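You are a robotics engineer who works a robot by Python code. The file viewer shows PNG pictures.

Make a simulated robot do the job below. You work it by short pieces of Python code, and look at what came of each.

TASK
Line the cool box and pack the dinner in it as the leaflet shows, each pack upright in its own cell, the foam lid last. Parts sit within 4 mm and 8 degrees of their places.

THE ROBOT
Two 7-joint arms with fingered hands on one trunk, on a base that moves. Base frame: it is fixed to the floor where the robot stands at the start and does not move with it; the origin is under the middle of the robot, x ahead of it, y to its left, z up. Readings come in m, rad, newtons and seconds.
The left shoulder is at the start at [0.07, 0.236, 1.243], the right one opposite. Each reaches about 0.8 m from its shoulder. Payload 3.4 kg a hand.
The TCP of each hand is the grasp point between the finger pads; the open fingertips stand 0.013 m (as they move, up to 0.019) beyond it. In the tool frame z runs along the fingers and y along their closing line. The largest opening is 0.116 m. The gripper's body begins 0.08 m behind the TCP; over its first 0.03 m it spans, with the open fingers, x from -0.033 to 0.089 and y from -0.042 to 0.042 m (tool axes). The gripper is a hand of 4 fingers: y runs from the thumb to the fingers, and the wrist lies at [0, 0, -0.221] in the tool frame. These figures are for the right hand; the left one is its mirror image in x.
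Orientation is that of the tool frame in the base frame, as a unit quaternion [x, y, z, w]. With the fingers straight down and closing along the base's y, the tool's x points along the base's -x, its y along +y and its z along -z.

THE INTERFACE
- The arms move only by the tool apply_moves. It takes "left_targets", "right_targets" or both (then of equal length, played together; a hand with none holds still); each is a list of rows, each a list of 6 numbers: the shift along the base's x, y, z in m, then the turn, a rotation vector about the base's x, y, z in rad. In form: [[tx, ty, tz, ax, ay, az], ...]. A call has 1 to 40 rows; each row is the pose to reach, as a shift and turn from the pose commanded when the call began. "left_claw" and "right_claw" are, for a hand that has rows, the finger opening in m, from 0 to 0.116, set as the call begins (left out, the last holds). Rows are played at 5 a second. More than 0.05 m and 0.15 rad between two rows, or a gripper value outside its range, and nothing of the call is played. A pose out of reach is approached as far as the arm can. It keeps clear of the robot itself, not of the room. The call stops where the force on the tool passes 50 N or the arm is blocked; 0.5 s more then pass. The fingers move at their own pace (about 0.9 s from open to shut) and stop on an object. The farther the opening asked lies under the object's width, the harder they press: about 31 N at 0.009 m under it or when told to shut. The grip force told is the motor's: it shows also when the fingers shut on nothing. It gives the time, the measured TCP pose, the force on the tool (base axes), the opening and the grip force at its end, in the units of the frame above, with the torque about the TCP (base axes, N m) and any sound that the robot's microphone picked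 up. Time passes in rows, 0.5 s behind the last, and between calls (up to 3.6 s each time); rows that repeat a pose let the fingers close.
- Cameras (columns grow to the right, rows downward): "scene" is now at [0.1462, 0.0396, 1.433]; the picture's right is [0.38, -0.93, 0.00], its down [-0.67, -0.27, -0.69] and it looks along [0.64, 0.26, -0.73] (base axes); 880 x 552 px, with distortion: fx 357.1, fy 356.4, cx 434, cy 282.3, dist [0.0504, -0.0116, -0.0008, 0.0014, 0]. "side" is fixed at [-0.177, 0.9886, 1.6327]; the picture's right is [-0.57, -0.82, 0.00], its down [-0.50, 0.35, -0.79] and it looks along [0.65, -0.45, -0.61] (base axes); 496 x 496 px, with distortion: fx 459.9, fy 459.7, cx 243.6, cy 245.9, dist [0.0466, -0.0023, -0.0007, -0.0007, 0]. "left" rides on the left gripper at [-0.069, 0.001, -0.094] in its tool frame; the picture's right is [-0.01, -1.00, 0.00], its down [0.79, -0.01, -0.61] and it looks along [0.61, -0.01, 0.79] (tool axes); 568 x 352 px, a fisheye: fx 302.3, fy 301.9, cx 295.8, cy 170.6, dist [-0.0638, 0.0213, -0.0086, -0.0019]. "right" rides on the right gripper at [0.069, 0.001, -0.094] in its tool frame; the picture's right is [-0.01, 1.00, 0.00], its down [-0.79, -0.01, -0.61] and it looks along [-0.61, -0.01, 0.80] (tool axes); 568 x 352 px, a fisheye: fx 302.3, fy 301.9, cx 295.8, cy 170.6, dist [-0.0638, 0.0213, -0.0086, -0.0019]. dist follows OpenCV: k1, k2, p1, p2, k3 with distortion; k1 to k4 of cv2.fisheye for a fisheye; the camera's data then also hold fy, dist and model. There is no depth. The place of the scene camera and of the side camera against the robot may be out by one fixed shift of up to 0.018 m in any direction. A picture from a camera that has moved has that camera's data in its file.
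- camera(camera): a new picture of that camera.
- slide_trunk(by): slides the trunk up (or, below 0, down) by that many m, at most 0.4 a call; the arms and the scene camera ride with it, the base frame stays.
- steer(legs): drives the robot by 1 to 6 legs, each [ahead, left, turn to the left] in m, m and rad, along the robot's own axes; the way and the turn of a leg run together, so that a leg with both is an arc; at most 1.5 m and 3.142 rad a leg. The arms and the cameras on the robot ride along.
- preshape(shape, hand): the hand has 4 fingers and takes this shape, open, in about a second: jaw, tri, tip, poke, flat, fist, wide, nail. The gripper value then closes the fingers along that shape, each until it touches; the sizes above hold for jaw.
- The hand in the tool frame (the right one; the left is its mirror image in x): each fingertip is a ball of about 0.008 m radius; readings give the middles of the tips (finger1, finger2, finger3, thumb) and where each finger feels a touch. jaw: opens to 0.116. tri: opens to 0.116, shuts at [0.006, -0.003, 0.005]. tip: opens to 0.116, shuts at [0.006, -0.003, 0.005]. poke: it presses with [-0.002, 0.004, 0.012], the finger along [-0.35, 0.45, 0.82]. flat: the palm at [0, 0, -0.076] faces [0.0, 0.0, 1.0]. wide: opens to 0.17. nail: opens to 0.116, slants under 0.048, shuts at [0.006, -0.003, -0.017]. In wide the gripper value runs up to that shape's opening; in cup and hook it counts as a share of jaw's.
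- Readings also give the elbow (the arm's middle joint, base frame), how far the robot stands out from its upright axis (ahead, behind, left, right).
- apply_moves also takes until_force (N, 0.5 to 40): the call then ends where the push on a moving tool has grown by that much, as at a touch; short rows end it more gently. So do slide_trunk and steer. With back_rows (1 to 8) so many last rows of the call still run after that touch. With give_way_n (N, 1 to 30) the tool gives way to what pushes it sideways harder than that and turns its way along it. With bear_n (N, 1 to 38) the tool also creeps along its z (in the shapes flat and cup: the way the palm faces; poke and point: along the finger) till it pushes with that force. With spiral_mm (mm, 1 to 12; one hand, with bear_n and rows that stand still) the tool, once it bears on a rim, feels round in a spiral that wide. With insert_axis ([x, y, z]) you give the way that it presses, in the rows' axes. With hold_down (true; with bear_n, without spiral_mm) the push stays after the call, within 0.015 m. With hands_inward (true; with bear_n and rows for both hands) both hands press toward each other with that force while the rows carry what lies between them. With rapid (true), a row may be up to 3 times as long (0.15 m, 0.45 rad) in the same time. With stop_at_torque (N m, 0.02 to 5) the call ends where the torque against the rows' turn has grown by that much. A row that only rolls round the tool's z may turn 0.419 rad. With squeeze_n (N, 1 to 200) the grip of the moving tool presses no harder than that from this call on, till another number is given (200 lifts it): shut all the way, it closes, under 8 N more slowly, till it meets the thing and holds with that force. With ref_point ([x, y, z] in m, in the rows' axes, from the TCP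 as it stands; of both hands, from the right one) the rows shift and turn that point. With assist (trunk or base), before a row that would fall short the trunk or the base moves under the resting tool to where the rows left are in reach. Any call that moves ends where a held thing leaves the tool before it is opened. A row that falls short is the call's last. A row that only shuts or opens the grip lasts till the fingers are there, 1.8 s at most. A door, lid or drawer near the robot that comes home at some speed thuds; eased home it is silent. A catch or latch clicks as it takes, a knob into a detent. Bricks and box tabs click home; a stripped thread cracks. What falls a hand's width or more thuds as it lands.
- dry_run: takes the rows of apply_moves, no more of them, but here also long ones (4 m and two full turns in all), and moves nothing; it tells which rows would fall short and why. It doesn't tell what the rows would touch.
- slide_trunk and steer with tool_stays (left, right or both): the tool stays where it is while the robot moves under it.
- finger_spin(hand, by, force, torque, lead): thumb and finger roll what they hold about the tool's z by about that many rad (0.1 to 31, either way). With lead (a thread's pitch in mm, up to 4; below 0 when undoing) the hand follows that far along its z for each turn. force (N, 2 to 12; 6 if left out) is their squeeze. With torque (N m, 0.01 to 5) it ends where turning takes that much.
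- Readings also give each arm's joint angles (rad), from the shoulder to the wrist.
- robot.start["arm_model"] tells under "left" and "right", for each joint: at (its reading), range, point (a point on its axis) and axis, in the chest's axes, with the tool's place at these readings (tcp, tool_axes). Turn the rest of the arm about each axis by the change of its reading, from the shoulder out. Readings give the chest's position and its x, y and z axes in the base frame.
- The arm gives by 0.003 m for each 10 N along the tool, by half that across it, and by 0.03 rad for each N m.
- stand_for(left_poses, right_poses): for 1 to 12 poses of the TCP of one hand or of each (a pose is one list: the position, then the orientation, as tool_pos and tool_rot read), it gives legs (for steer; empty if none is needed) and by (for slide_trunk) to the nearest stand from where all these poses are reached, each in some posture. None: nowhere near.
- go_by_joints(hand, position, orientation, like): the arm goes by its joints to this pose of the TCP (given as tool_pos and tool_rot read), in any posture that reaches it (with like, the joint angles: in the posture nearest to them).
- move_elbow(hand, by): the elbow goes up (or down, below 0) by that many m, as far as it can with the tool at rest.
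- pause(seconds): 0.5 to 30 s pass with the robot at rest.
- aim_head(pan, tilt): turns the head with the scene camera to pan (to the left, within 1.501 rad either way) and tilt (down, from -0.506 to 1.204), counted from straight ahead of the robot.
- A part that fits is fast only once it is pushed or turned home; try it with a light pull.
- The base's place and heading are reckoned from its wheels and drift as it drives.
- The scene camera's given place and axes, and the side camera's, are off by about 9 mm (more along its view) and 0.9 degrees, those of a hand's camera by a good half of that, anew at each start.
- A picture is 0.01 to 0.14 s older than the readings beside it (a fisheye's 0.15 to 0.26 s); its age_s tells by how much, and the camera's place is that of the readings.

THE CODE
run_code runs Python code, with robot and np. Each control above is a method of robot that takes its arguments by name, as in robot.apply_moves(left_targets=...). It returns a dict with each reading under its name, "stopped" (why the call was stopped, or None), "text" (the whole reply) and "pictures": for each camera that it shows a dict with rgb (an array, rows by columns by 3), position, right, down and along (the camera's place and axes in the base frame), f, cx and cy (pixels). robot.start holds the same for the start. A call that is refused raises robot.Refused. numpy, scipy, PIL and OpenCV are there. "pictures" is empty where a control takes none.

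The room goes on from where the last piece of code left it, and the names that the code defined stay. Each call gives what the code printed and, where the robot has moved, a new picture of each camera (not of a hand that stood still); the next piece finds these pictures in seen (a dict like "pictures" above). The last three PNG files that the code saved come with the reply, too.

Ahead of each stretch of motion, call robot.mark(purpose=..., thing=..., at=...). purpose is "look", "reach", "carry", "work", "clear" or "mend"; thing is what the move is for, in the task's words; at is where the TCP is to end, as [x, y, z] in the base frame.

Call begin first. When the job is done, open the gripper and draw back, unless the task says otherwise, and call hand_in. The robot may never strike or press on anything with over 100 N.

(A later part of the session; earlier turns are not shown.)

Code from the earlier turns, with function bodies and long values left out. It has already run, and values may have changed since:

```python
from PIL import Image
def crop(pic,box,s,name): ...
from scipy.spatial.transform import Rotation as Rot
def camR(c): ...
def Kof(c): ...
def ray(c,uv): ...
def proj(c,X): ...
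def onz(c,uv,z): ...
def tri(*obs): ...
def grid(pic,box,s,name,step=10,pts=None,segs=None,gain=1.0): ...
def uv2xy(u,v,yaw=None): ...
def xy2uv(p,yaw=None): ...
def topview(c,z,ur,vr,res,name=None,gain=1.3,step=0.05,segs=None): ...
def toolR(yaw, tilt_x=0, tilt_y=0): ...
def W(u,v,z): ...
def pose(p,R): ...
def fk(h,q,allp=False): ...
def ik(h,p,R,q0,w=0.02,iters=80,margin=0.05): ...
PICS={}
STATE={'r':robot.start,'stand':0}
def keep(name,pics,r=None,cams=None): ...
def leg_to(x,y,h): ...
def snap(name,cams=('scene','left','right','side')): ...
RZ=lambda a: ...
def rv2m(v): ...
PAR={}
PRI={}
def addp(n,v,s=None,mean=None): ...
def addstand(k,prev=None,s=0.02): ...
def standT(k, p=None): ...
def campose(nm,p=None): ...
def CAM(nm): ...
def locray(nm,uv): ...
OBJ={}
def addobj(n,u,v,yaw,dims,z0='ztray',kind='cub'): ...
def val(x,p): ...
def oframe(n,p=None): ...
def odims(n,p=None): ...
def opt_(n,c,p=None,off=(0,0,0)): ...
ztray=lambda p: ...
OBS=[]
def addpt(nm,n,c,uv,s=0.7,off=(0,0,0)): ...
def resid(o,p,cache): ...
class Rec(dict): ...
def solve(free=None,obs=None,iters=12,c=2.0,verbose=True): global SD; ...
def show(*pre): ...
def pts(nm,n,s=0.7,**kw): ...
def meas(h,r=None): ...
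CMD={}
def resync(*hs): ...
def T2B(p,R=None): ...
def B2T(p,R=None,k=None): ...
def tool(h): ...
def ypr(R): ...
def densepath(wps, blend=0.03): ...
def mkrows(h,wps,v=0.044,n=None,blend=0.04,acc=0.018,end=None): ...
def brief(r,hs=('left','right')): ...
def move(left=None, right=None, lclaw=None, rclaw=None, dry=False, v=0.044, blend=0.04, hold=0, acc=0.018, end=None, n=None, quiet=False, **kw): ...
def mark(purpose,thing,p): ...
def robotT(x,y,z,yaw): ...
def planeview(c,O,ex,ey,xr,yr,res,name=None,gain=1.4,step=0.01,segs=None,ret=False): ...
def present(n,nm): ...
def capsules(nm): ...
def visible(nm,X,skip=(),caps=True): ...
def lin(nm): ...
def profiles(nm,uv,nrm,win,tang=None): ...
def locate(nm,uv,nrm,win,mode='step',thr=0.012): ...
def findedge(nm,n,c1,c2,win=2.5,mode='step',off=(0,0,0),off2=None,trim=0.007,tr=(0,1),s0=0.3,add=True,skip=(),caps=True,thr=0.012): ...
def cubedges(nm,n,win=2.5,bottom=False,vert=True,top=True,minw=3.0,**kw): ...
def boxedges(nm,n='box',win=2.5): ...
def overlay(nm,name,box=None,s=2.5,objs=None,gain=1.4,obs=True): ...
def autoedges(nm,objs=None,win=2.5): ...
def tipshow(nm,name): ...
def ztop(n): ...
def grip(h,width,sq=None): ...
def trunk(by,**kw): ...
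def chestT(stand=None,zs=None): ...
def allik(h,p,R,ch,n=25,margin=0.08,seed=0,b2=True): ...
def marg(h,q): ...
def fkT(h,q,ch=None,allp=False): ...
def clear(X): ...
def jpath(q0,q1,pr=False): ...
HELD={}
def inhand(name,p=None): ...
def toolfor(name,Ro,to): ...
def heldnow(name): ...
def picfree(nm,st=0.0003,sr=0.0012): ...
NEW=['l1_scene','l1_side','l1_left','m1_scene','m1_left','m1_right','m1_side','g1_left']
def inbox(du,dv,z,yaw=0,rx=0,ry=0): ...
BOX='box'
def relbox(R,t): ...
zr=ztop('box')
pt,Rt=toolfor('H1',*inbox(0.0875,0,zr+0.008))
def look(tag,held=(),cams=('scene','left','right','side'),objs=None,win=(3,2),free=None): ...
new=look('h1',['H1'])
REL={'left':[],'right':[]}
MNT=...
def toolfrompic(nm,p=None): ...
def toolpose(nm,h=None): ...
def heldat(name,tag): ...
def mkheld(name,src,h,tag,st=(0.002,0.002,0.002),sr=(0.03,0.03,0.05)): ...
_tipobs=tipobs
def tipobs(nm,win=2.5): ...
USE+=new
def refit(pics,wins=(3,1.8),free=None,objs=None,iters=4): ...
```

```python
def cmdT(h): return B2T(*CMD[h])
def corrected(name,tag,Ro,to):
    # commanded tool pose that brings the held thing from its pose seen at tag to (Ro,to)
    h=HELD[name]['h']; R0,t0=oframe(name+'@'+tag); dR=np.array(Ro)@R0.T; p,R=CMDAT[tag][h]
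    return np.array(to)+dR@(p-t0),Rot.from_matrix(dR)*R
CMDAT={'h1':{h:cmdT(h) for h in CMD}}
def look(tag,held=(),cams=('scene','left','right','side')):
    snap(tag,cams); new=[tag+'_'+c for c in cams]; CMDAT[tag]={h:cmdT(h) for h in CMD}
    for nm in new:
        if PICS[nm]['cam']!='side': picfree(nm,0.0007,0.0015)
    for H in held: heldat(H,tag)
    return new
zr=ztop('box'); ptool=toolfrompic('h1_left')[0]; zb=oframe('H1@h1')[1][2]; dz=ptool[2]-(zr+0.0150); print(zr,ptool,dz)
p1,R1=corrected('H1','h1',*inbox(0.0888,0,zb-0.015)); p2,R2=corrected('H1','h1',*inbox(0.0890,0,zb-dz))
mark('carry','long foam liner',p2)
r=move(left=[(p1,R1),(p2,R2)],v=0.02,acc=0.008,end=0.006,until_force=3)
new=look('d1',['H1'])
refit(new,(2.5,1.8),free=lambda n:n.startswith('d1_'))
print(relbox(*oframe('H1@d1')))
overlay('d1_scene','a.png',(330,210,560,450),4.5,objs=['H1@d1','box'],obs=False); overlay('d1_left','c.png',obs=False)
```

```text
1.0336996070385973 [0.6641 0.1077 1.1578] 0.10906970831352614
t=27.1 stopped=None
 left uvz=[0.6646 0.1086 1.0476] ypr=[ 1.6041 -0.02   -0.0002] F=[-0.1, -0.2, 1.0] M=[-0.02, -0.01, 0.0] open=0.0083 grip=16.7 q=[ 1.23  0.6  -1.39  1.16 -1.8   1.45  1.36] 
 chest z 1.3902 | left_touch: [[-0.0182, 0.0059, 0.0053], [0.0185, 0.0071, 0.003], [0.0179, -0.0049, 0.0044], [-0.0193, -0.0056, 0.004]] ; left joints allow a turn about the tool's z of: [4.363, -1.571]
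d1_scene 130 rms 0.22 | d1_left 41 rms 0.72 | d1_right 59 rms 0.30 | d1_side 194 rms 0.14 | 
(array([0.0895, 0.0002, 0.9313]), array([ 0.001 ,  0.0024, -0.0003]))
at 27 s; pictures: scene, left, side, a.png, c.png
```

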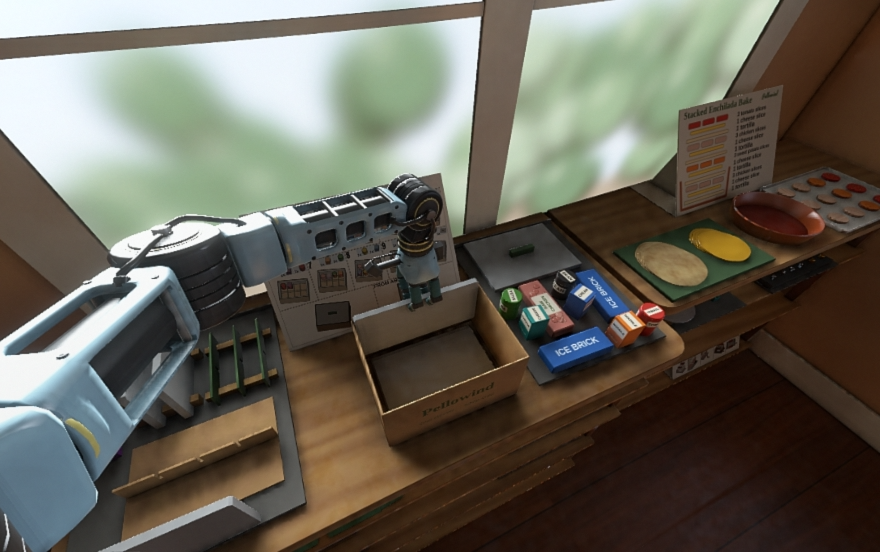

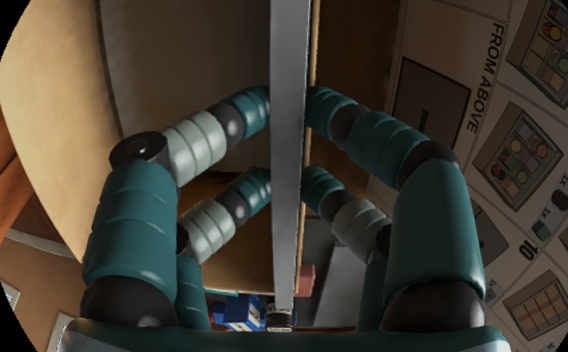

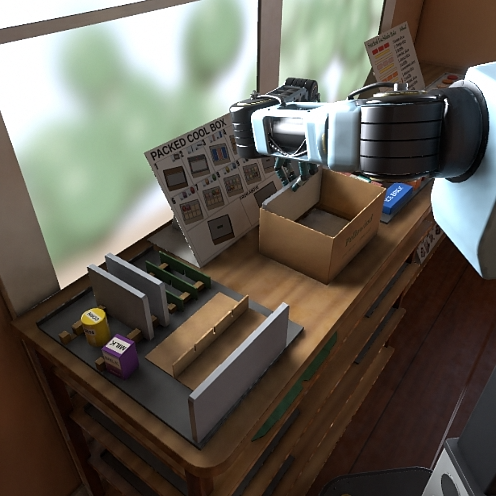

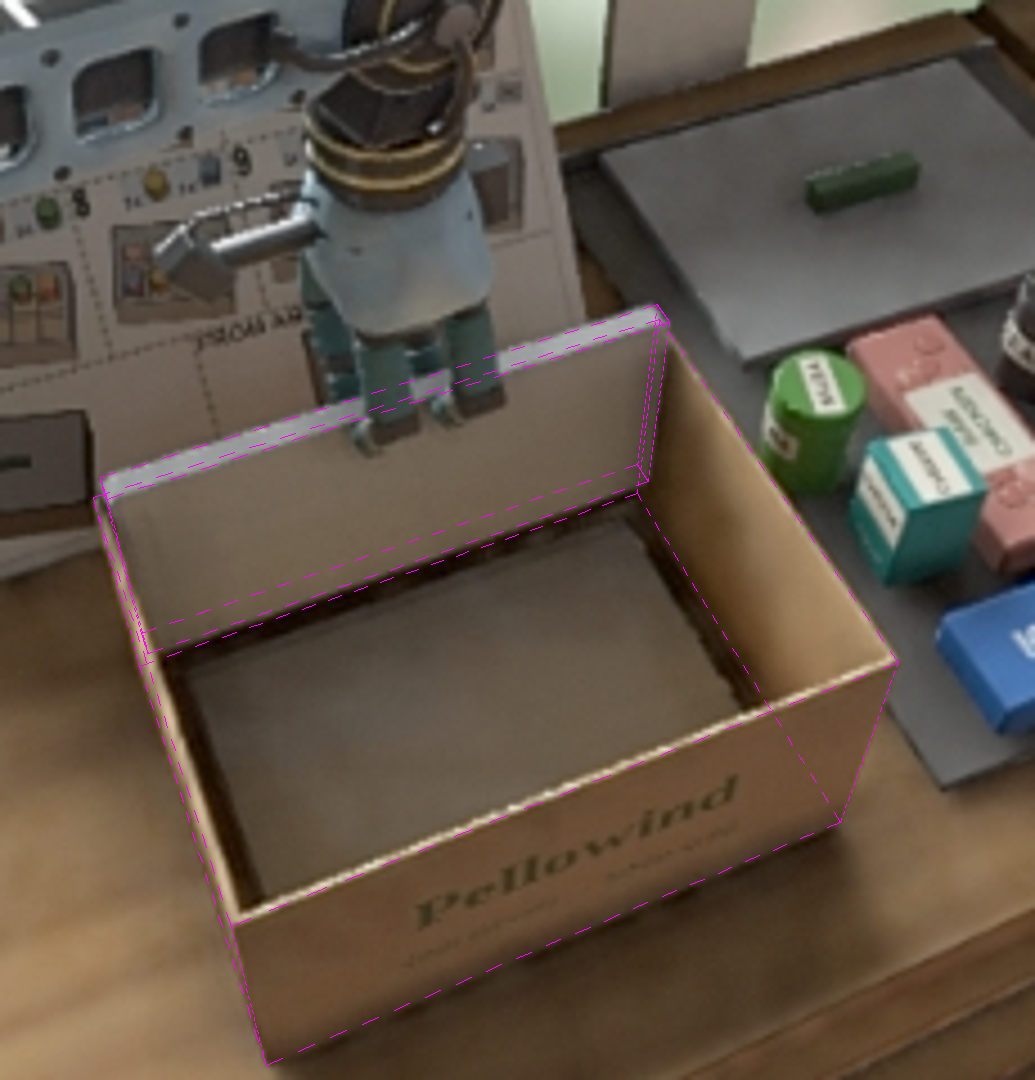

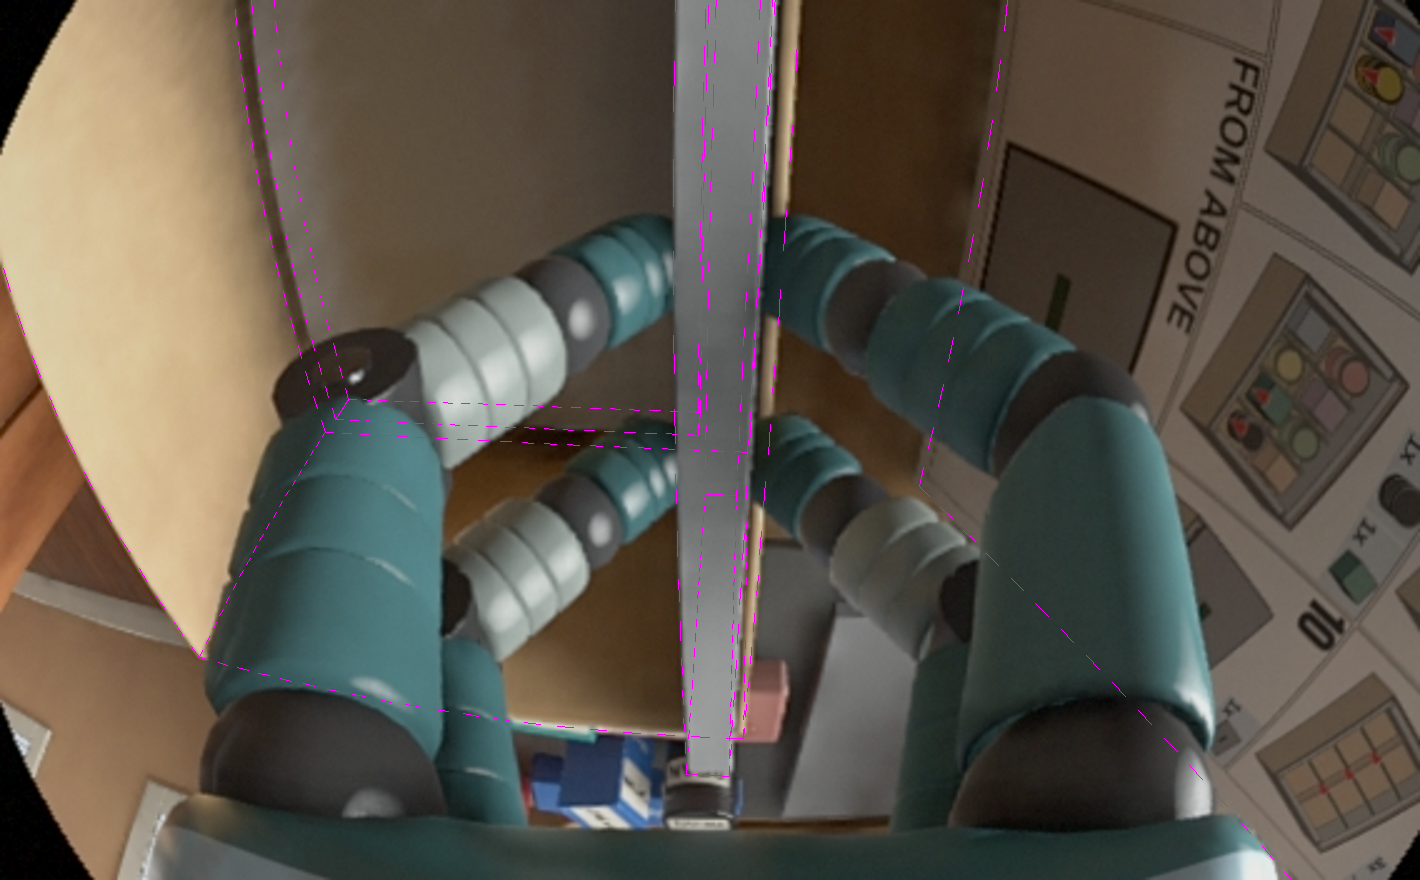

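```python
mark('clear','long foam liner',cmdT('left')[0])
r=grip('left',0.026)
new=look('r1')
def addfree(n,src,R,t,t0,sp=0.003,sr=0.03,sz=0.003):
    e=Rot.from_matrix(R).as_euler('xyz'); OBJ[n]=dict(OBJ[src]); OBJ[n].pop('frame',None); OBJ[n].pop('t1',None); OBJ[n].update(z0=n+'.z',t0=t0,kw={})
    addp(n+'.u',t[0],sp); addp(n+'.v',t[1],sp); addp(n+'.z',t[2],sz); addp(n+'.yaw',e[2],sr); addp(n+'.rx',0,sr); addp(n+'.ry',0,sr)
addfree('linB','long2',*inbox(0.089,0,PAR['zt']+0.003),r['clock'])
overlay('r1_scene','a.png',(330,210,560,450),4.5,objs=['linB'],obs=False); overlay('r1_left','c.png',obs=False)
```

```text
t=28.1 stopped=None
 left uvz=[0.6646 0.1084 1.0477] ypr=[ 1.6041 -0.0196  0.0026] F=[0.2, 0.1, 0.6] M=[-0.01, 0.01, 0.0] open=0.0257 grip=0.0 q=[ 1.23  0.6  -1.39  1.15 -1.8   1.45  1.35] 
 chest z 1.3902 | left_mean force: [-0.02, -0.03, 0.2] ; right_mean force: [-0.05, 0.28, 0.02] ; left joints allow a turn about the tool's z of: [4.363, -1.571]
 tips [[-0.0193, 0.0207, 0.0059], [0.019, 0.021, 0.0048], [0.0191, -0.0213, 0.0056], [-0.0189, -0.0205, 0.0034]]
at 28 s; pictures: scene, left, side, a.png, c.png
```

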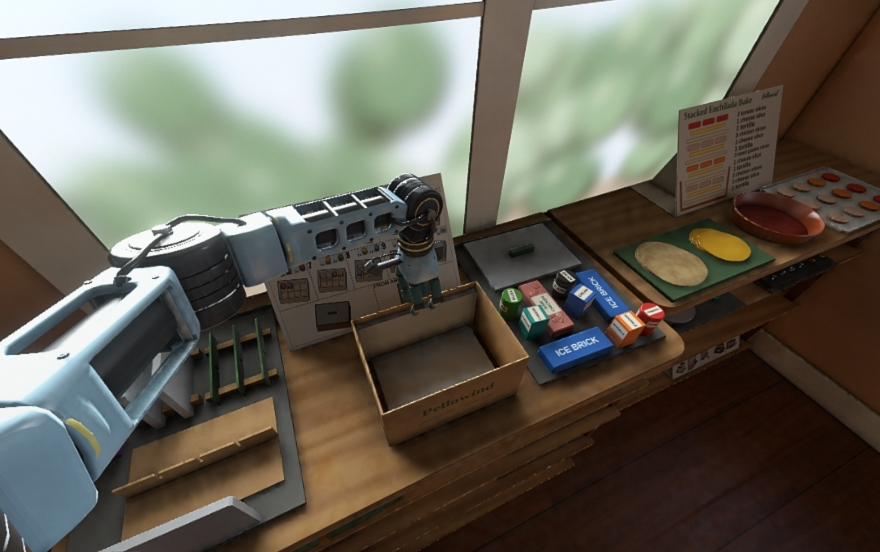

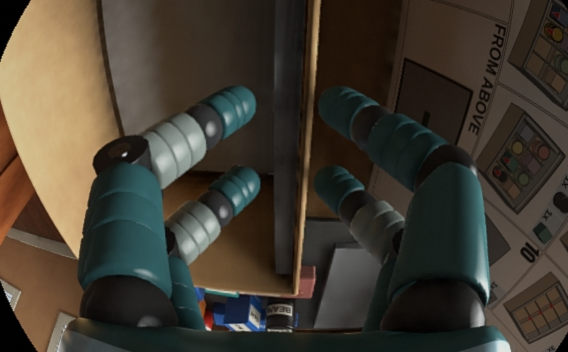

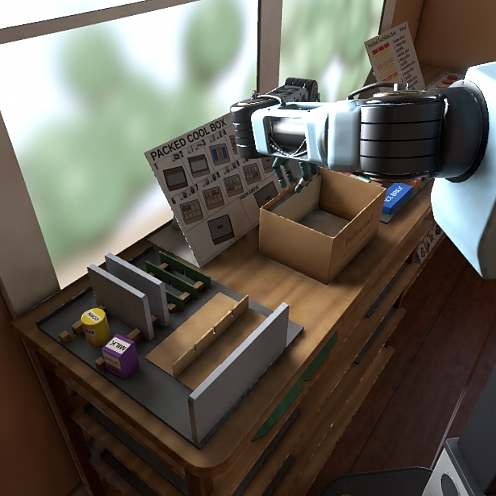

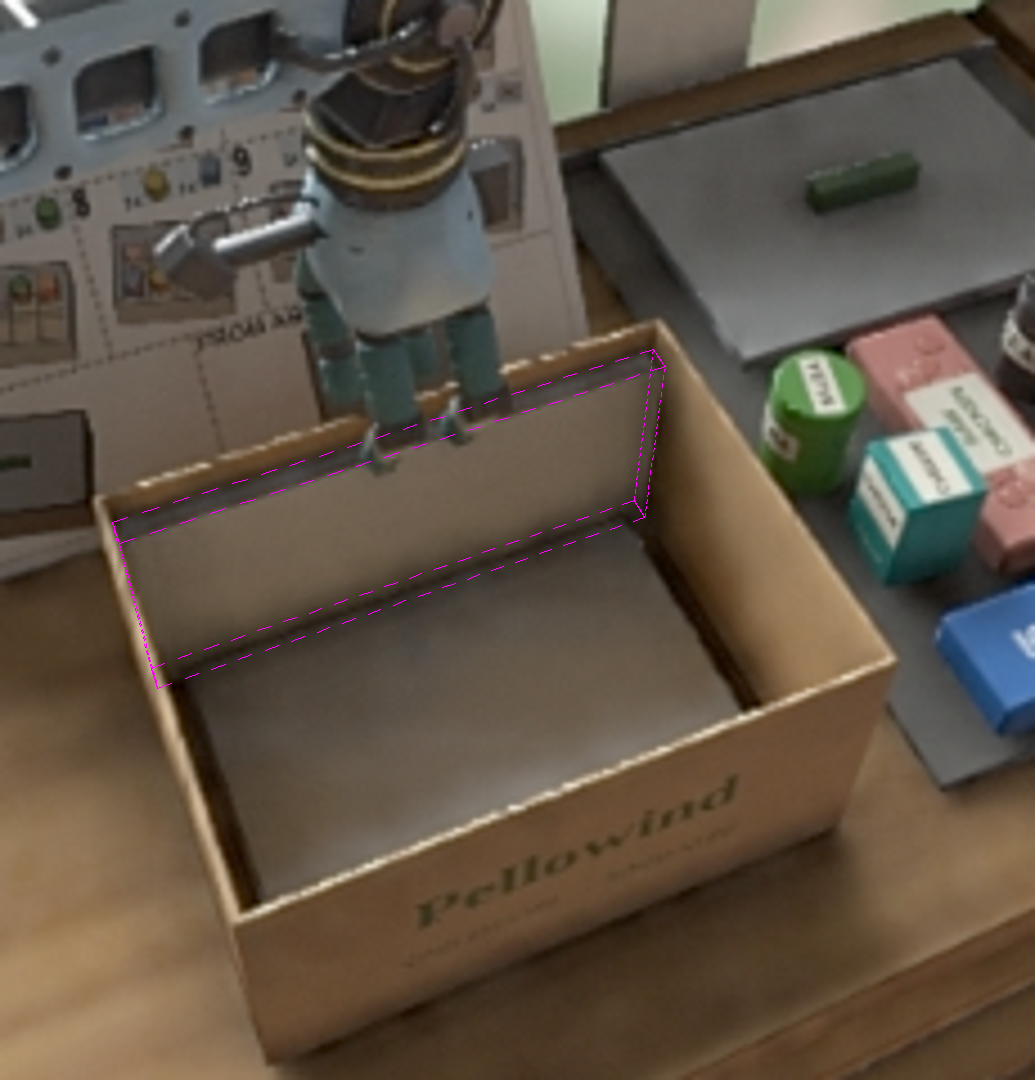

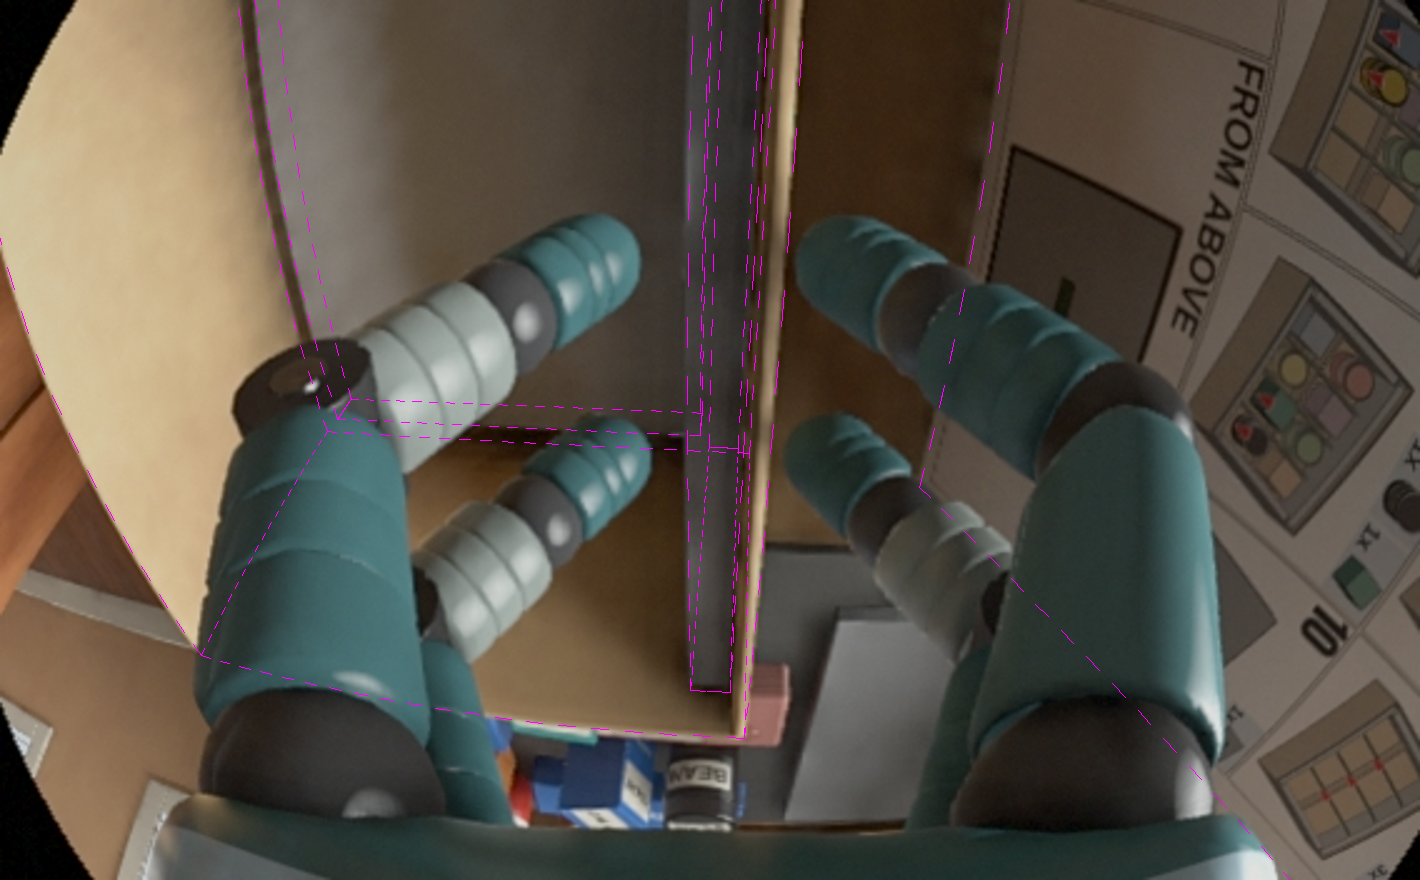

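```python
USE+=['d1_left','d1_scene']+new
refit(new,(2.5,1.8),free=lambda n:n.startswith('r1_') or n.startswith('linB'))
print(relbox(*oframe('linB')),relbox(np.eye(3),opt_('linB',(0,0,1)))[0]); show('linB')
g=opt_('short2',(0,0,1),off=(0,0,-0.0025)); Rg=toolR(PAR['short2.yaw']); print(g)
p0,R0_=cmdT('left')
LW=[(p0+[0,0.005,0.05],R0_),(np.array([0.715,0.45,1.115]),toolR(0.35)),(g+[0,0,0.07],Rg),(g,Rg)]
move(left=LW,dry=True,blend=0.05,end=0.007)
```

```text
r1_scene 130 rms 0.44 | r1_left 48 rms 0.81 | r1_right 53 rms 0.54 | r1_side 194 rms 0.20 | 
(array([ 0.0903, -0.0002,  0.9052]), array([-0.0121, -0.0124,  0.0003])) [0.0888 0.0013 1.0231]
linB: .u=0.6657(1.2) .v=0.1087(0.9) .z=0.9052(0.5) .yaw=0.0012(2.0) .rx=-0.0121(6.1) .ry=-0.0124(10.6)
[0.7497 0.5706 1.0247]
19 rows: every row is in reach
left fingertips at the last pose, as now bent (base frame): [[0.563, 0.787, 1.02], [0.527, 0.775, 1.02], [0.54, 0.735, 1.02], [0.576, 0.747, 1.021]]
at 28 s; pictures: scene, side
```

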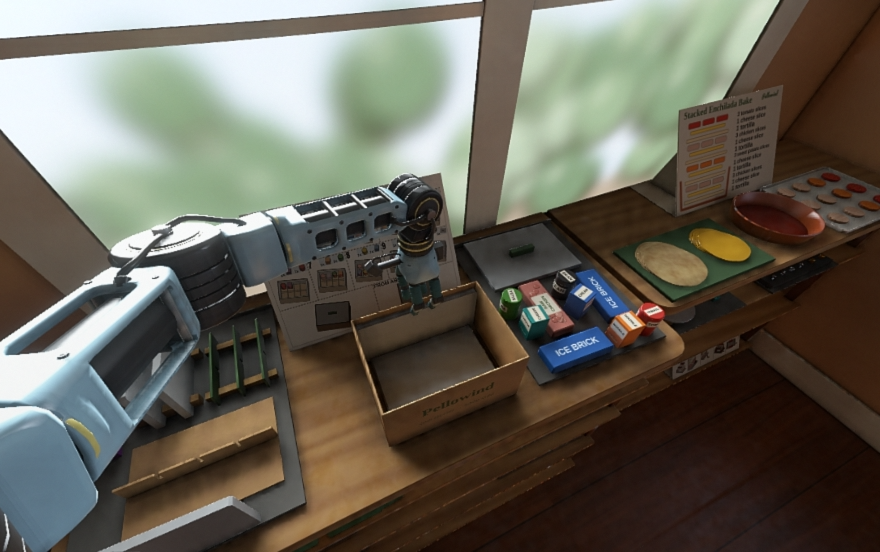

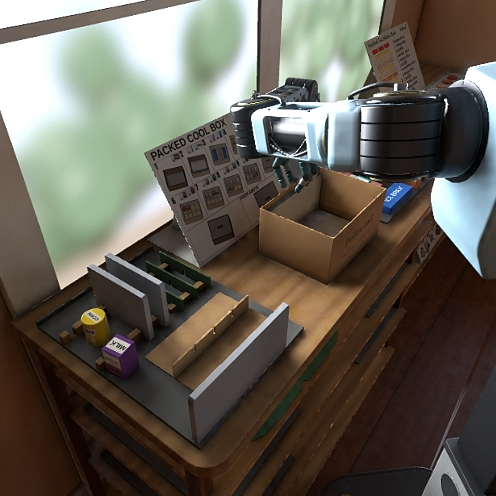

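```python
def newbox(name,t):
    global BOX
    old=BOX; OBJ[name]=dict(OBJ[old]); OBJ[name]['t0']=t; OBJ[old]['t1']=t-0.01
    for a,s in(('u',0.005),('v',0.005),('yaw',0.03)): addp(f'{name}.{a}',PAR[f'{old}.{a}'],s)
    fo='floor'+old[3:]; fn='floor'+name[3:]; OBJ[fn]=dict(OBJ[fo]); OBJ[fn].update(t0=t,frame=lambda p:oframe(name,p)); OBJ[fo]['t1']=t-0.01
    OBS[:]=[o for o in OBS if not(o['obj'] in(old,fo) and PICS[o['pic']]['r']['clock']>=t)]
    BOX=name
newbox('box2',28.0)
refit(new,(2.5,1.8),free=lambda n:n.startswith('r1_') or n.startswith('linB') or n.startswith('box2'))
show('box.','box2.','r1_left','r1_scene','linB')
print(relbox(*oframe('linB')),relbox(np.eye(3),opt_('linB',(0,0,1)))[0])
for o in OBS:
    if o['pic'] in('r1_left','d1_left'): print(o['pic'],o['obj'],o['c'],o['c2'],o['off'],o['res'].round(1))
```

```text
r1_scene 130 rms 0.44 | r1_left 48 rms 0.78 | r1_right 53 rms 0.54 | r1_side 195 rms 0.20 | 
box.: W=0.1996(nan) L=0.2696(nan) H=0.1346(nan) u=0.5754(nan) v=0.1088(nan) yaw=0.0009(nan)
box2.: u=0.5754(0.3) v=0.1088(0.3) yaw=-0.0012(1.5)
r1_left: .tx=-0.0002(0.3) .rx=-0.0003(1.3) .ty=-0.0006(0.4) .ry=-0.0011(1.2) .tz=0.0009(0.4) .rz=-0.0004(1.2)
r1_scene: .tx=0.0001(0.6) .rx=-0.0009(0.8) .ty=-0.0001(0.6) .ry=0.0003(0.7) .tz=0.0002(0.5) .rz=0.0005(0.8)
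linB: .u=0.6660(1.3) .v=0.1087(0.9) .z=0.9052(0.6) .yaw=0.0006(2.0) .rx=-0.0123(6.2) .ry=-0.0152(10.9)
(array([ 0.0906, -0.0001,  0.9052]), array([-0.0123, -0.0152,  0.0018])) [0.0888 0.0014 1.023 ]
d1_left box (-1, -1, 1) (-1, 1, 1) (np.float64(0.0015), np.float64(0.0), np.float64(0.0)) [0.6 0.6 0.6 0.6 0.5 0.5]
d1_left box (1, -1, 1) (1, 1, 1) (0, 0, 0) [ 0.4  0.4  0.3  0.1 -0.1 -0.1]
d1_left box (-1, -1, 1) (1, -1, 1) (np.float64(0.0), np.float64(0.0015), np.float64(0.0)) [1.1 1.2 0.8 0.4 0.6 0.5]
d1_left floor (-1, -1, 1) (-1, 1, 1) (0, 0, 0) [-0.5 -0.6 -0.5 -0.6 -0.7 -0.7]
d1_left floor (-1, -1, 1) (1, -1, 1) (0, 0, 0) [-1.  -1.1 -0.  -0.2 -0.4]
d1_left H1@d1 (-1, -1, 1) (-1, 1, 1) (0, 0, 0) [1.1 0.8 1.1 1.1 1.  0.7]
d1_left H1@d1 (1, -1, 1) (1, 1, 1) (0, 0, 0) [0.9 1.  0.9 1.  0.8 0.6]
r1_left linB (-1, -1, 1) (-1, 1, 1) (0, 0, 0) [-0.2 -0.3 -0.8 -0.8 -1.  -1.4]
r1_left linB (1, -1, 1) (1, 1, 1) (0, 0, 0) [0.7 0.8 0.9 0.8 0.6 0.6]
r1_left box2 (-1, -1, 1) (-1, 1, 1) (np.float64(0.0015), np.float64(0.0), np.float64(0.0)) [0.8 0.7 0.7 0.7 0.6 0.6]
r1_left box2 (1, -1, 1) (1, 1, 1) (0, 0, 0) [-0.2 -0.5 -0.6 -1.1 -1.5 -1.8]
r1_left box2 (1, -1, 1) (1, 1, 1) (np.float64(-0.003), np.float64(0.0), np.float64(0.0)) [ 1.2  1.2  0.9  0.5  0.3 -0. ]
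r1_left box2 (-1, -1, 1) (1, -1, 1) (np.float64(0.0), np.float64(0.0015), np.float64(0.0)) [1.1 1.2 0.6 0.6 0.6 0.8]
r1_left floor2 (-1, -1, 1) (-1, 1, 1) (0, 0, 0) [-0.2 -0.2 -0.3 -0.4 -0.4 -0.6]
r1_left floor2 (-1, -1, 1) (1, -1, 1) (0, 0, 0) [-0.5 -0.5 -0.7 -0.7 -0.3  0.1]
at 28 s; pictures: none, as the robot has not moved
```

```python
for o in OBS:
    if o['pic'] in('r1_right','r1_scene','r1_side') and np.abs(o['res']).max()>0.55: print(o['pic'],o['obj'],o['c'],o['c2'],np.round(o['off'],4),o['res'].round(1))
def side_by(nms,box,s,name,gain=1.4):
    ims=[Image.fromarray((255*(PICS[n]['rgb']/255.)**(1/gain)).astype(np.uint8)).crop(box) for n in nms]
    w,h=int(ims[0].width*s),int(ims[0].height*s); o=Image.new('RGB',(w*len(ims),h))
    for i,im in enumerate(ims): o.paste(im.resize((w,h),Image.BICUBIC),(i*w,0))
    o.save(name)
side_by(['d1_side','r1_side'],(250,160,395,295),5,'a.png'); side_by(['d1_right','r1_right'],(170,240,360,340),4,'b.png',2)
print(PICS['d1_right']['position'],PICS['r1_right']['position'],PICS['d1_scene']['position'],PICS['r1_scene']['position'])
```

```text
r1_scene linB (-1, -1, 1) (-1, 1, 1) [0 0 0] [-1.5 -1.4 -1.1 -1.  -0.8 -0.8]
r1_scene linB (1, -1, 1) (1, 1, 1) [0 0 0] [0.2 0.1 0.5 0.6 0.8 0.8]
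r1_scene box2 (-1, 1, 0) (-1, 1, 1) [0 0 0] [ 0.  -0.3 -0.6 -0.7 -0.9]
r1_scene floor2 (1, -1, 1) (1, 1, 1) [0 0 0] [1.3 1.4 1.3 1.4 1.5 1.4]
r1_right rib (0, -1, 1) (0, 1, 1) [0 0 0] [0.8 1.  0.5 0.3 0.1]
r1_right box2 (1, -1, 1) (1, 1, 1) [-0.0015  0.      0.    ] [-0.1 -0.1 -0.2 -0.8]
r1_right box2 (-1, 1, 0) (-1, 1, 1) [0 0 0] [-0.5 -0.4 -0.6 -0.4 -0.5 -0.8]
r1_right floor2 (1, -1, 1) (1, 1, 1) [0 0 0] [1.3 1.4 1.5 1.2 1.1 1.3]
r1_side linB (-1, -1, 1) (-1, 1, 1) [0 0 0] [-0.7 -0.7 -0.7 -0.6 -0.6 -0.7]
r1_side linB (1, -1, 1) (1, 1, 1) [0 0 0] [0.2 0.6 0.5 0.4 0.4 0.3]
r1_side linB (1, 1, 0) (1, 1, 1) [0 0 0] [-0.7 -0.2 -0.3]
r1_side box2 (1, 1, 0) (1, 1, 1) [0 0 0] [0.4 0.2 0.1 0.2 0.1 0.7]
[ 0.1595 -0.2082  1.3238] [ 0.1595 -0.2082  1.3238] [0.1409 0.3182 1.5807] [0.1409 0.3181 1.5807]
at 28 s; pictures: a.png, b.png
```

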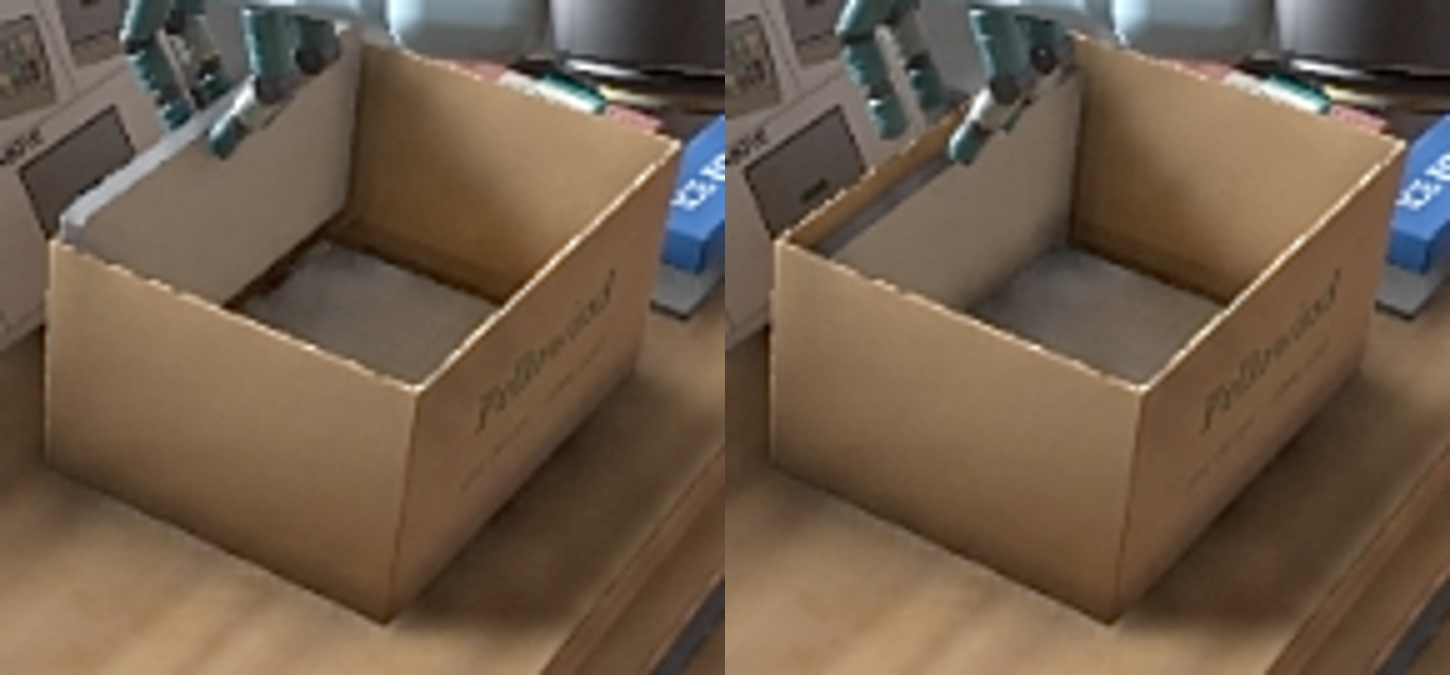

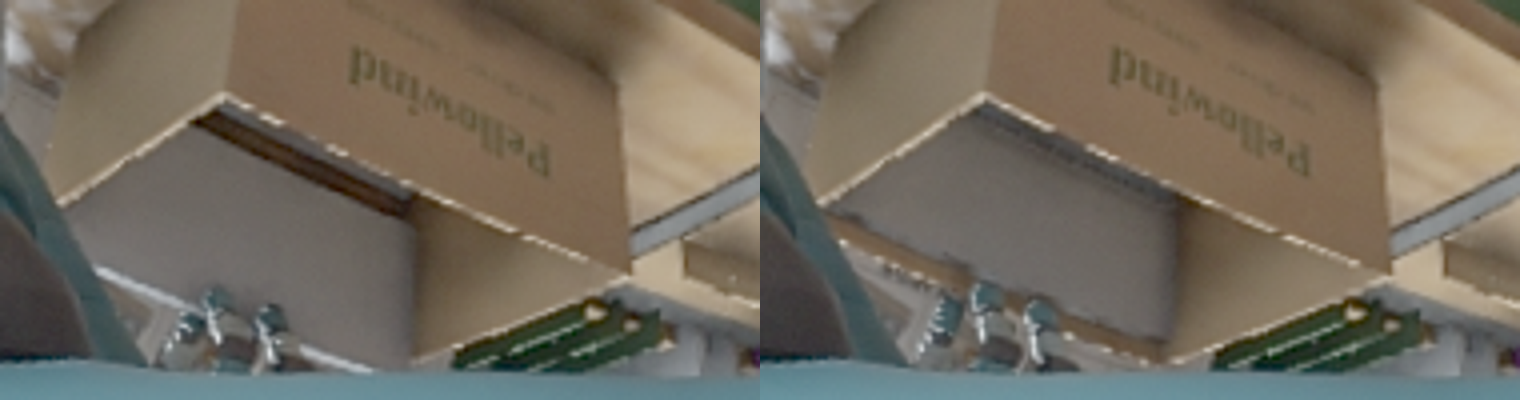

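```python
BOX='box'; OBJ['box'].pop('t1'); OBJ['floor'].pop('t1'); OBJ['floor']['noedge']=True
OBS[:]=[o for o in OBS if o['obj'] not in('box2','floor2')]; del OBJ['box2'],OBJ['floor2']
PRI['linB.rx']=(0,0.002)
refit(new,(1.8,),free=lambda n:n.startswith('r1_') or n.startswith('linB'))
print(relbox(*oframe('linB')),relbox(np.eye(3),opt_('linB',(0,0,1)))[0])
mark('reach','short foam liner',g)
r=move(left=LW,blend=0.05,end=0.007,lclaw=0.022)
new=look('a2',cams=('left','scene','side'))
overlay('a2_left','a.png',obs=False)
```

```text
r1_scene 112 rms 0.33 | r1_left 36 rms 0.74 | r1_right 47 rms 0.32 | r1_side 186 rms 0.21 | 
(array([0.09  , 0.0003, 0.9052]), array([-0.0006, -0.0111,  0.0025])) [0.0887 0.0004 1.0231]
t=33.1 stopped=None
 left uvz=[0.7494 0.5715 1.0255] ypr=[ 0.024  -0.0017  0.0023] F=[-0.9, 0.8, -0.7] M=[0.01, 0.0, 0.03] open=0.0223 grip=0.1 q=[ 1.08  1.72 -1.61  1.45 -1.42  1.06 -1.08] 
 chest z 1.3841 | left joints allow a turn about the tool's z of: [1.92, -4.014]
at 33 s; pictures: scene, left, side, a.png
```

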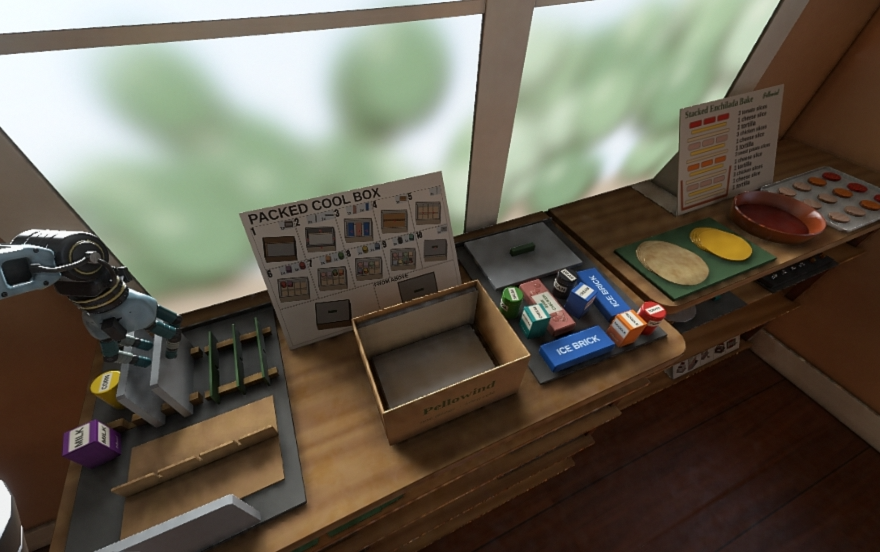

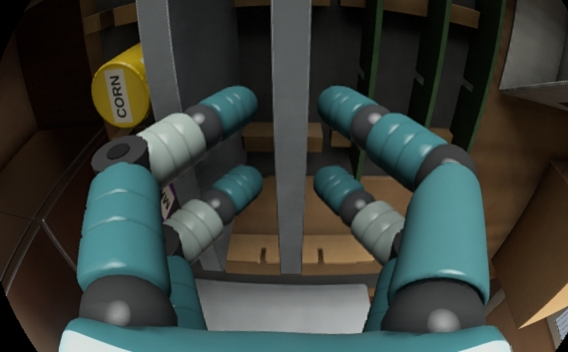

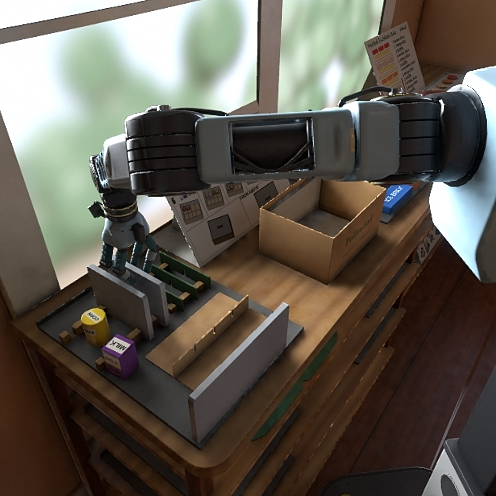

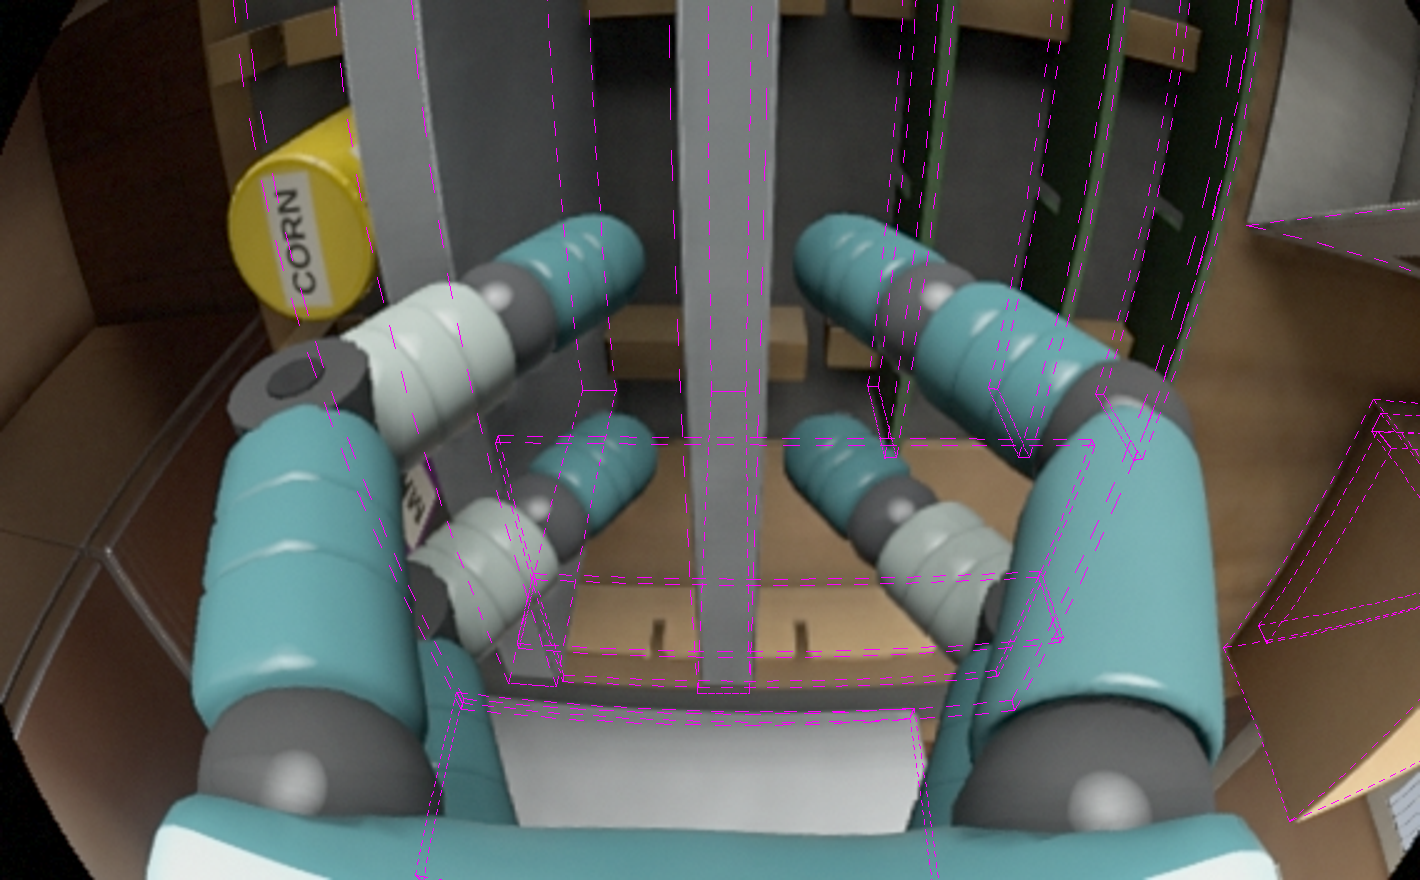

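```python
USE+=new
refit(new,(4,1.8),free=lambda n:n.startswith('a2_'))
mkheld('H2','short2','left','a2'); OBJ['short2']['t1']=STATE['r']['clock']+0.1
r=grip('left',0.0,16)
p0,R0_=cmdT('left'); zr=ztop('box')
pt,Rt=toolfor('H2',*inbox(-0.002,-0.1225,zr+0.008)); print(pt,ypr(Rt))
LW=[(p0+[0,0,0.055],R0_),(np.array([0.68,0.46,pt[2]+0.01]),Rt),(pt+[0.01,0.1,0.015],Rt),(pt,Rt)]
d=move(left=LW,dry=True,blend=[0.03,0.1,0.08],end=0.008)
if 'every row' in d['text']:
    mark('carry','short foam liner',pt-[0,0,0.11])
    r=move(left=LW,blend=[0.03,0.1,0.08],end=0.008,acc=0.012)
    new=look('h2',['H2'])
    overlay('h2_scene','a.png',(400,210,600,450),5,objs=['H2@h2','box'],obs=False); overlay('h2_left','c.png',obs=False)
```

```text
a2_left 89 rms 0.32 | a2_scene 173 rms 0.30 | a2_side 153 rms 0.17 | 
t=34.3 stopped=None
 left uvz=[0.7497 0.5716 1.0258] ypr=[ 0.024  -0.004   0.0005] F=[-0.2, 0.2, -0.2] M=[0.04, 0.03, 0.0] open=0.0091 grip=16.1 q=[ 1.08  1.72 -1.6   1.45 -1.42  1.06 -1.08] 
 chest z 1.3841 | left_mean force: [-0.22, 0.2, 0.35] ; left_touch: [[-0.019, 0.0076, 0.0035], [0.0186, 0.0075, 0.0039], [0.0191, -0.0053, 0.0046], [-0.0191, -0.0054, 0.0042]] ; right_mean force: [-0.15, -0.18, -0.27] ; left joints allow a turn about the tool's z of: [1.92, -4.014]
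 tips [[-0.0187, 0.0116, 0.0043], [0.0192, 0.012, 0.0037], [0.0198, -0.0102, 0.0036], [-0.019, -0.0095, 0.0039]]
[ 0.5741 -0.0123  1.1591] [ 0.0023 -0.0024  0.0001]
20 rows: every row is in reach
left fingertips at the last pose, as now bent (base frame): [[0.57, 0.169, 1.155], [0.534, 0.158, 1.155], [0.54, 0.137, 1.155], [0.576, 0.148, 1.155]]
t=39.4 stopped=None
 left uvz=[ 0.5728 -0.0137  1.1587] ypr=[-0.0003 -0.002   0.0003] F=[-0.1, -0.9, -0.3] M=[0.02, -0.01, 0.02] open=0.0086 grip=16.4 q=[ 1.47  0.2  -1.38  0.94 -1.75  1.65 -0.07] 
 chest z 1.3822 | left_touch: [[-0.0187, 0.0062, 0.0041], [0.0191, 0.0066, 0.0036], [0.0189, -0.0052, 0.004], [-0.0185, -0.0044, 0.0039]] ; left joints allow a turn about the tool's z of: [2.793, -3.142]
at 39 s; pictures: scene, left, side, a.png, c.png
```

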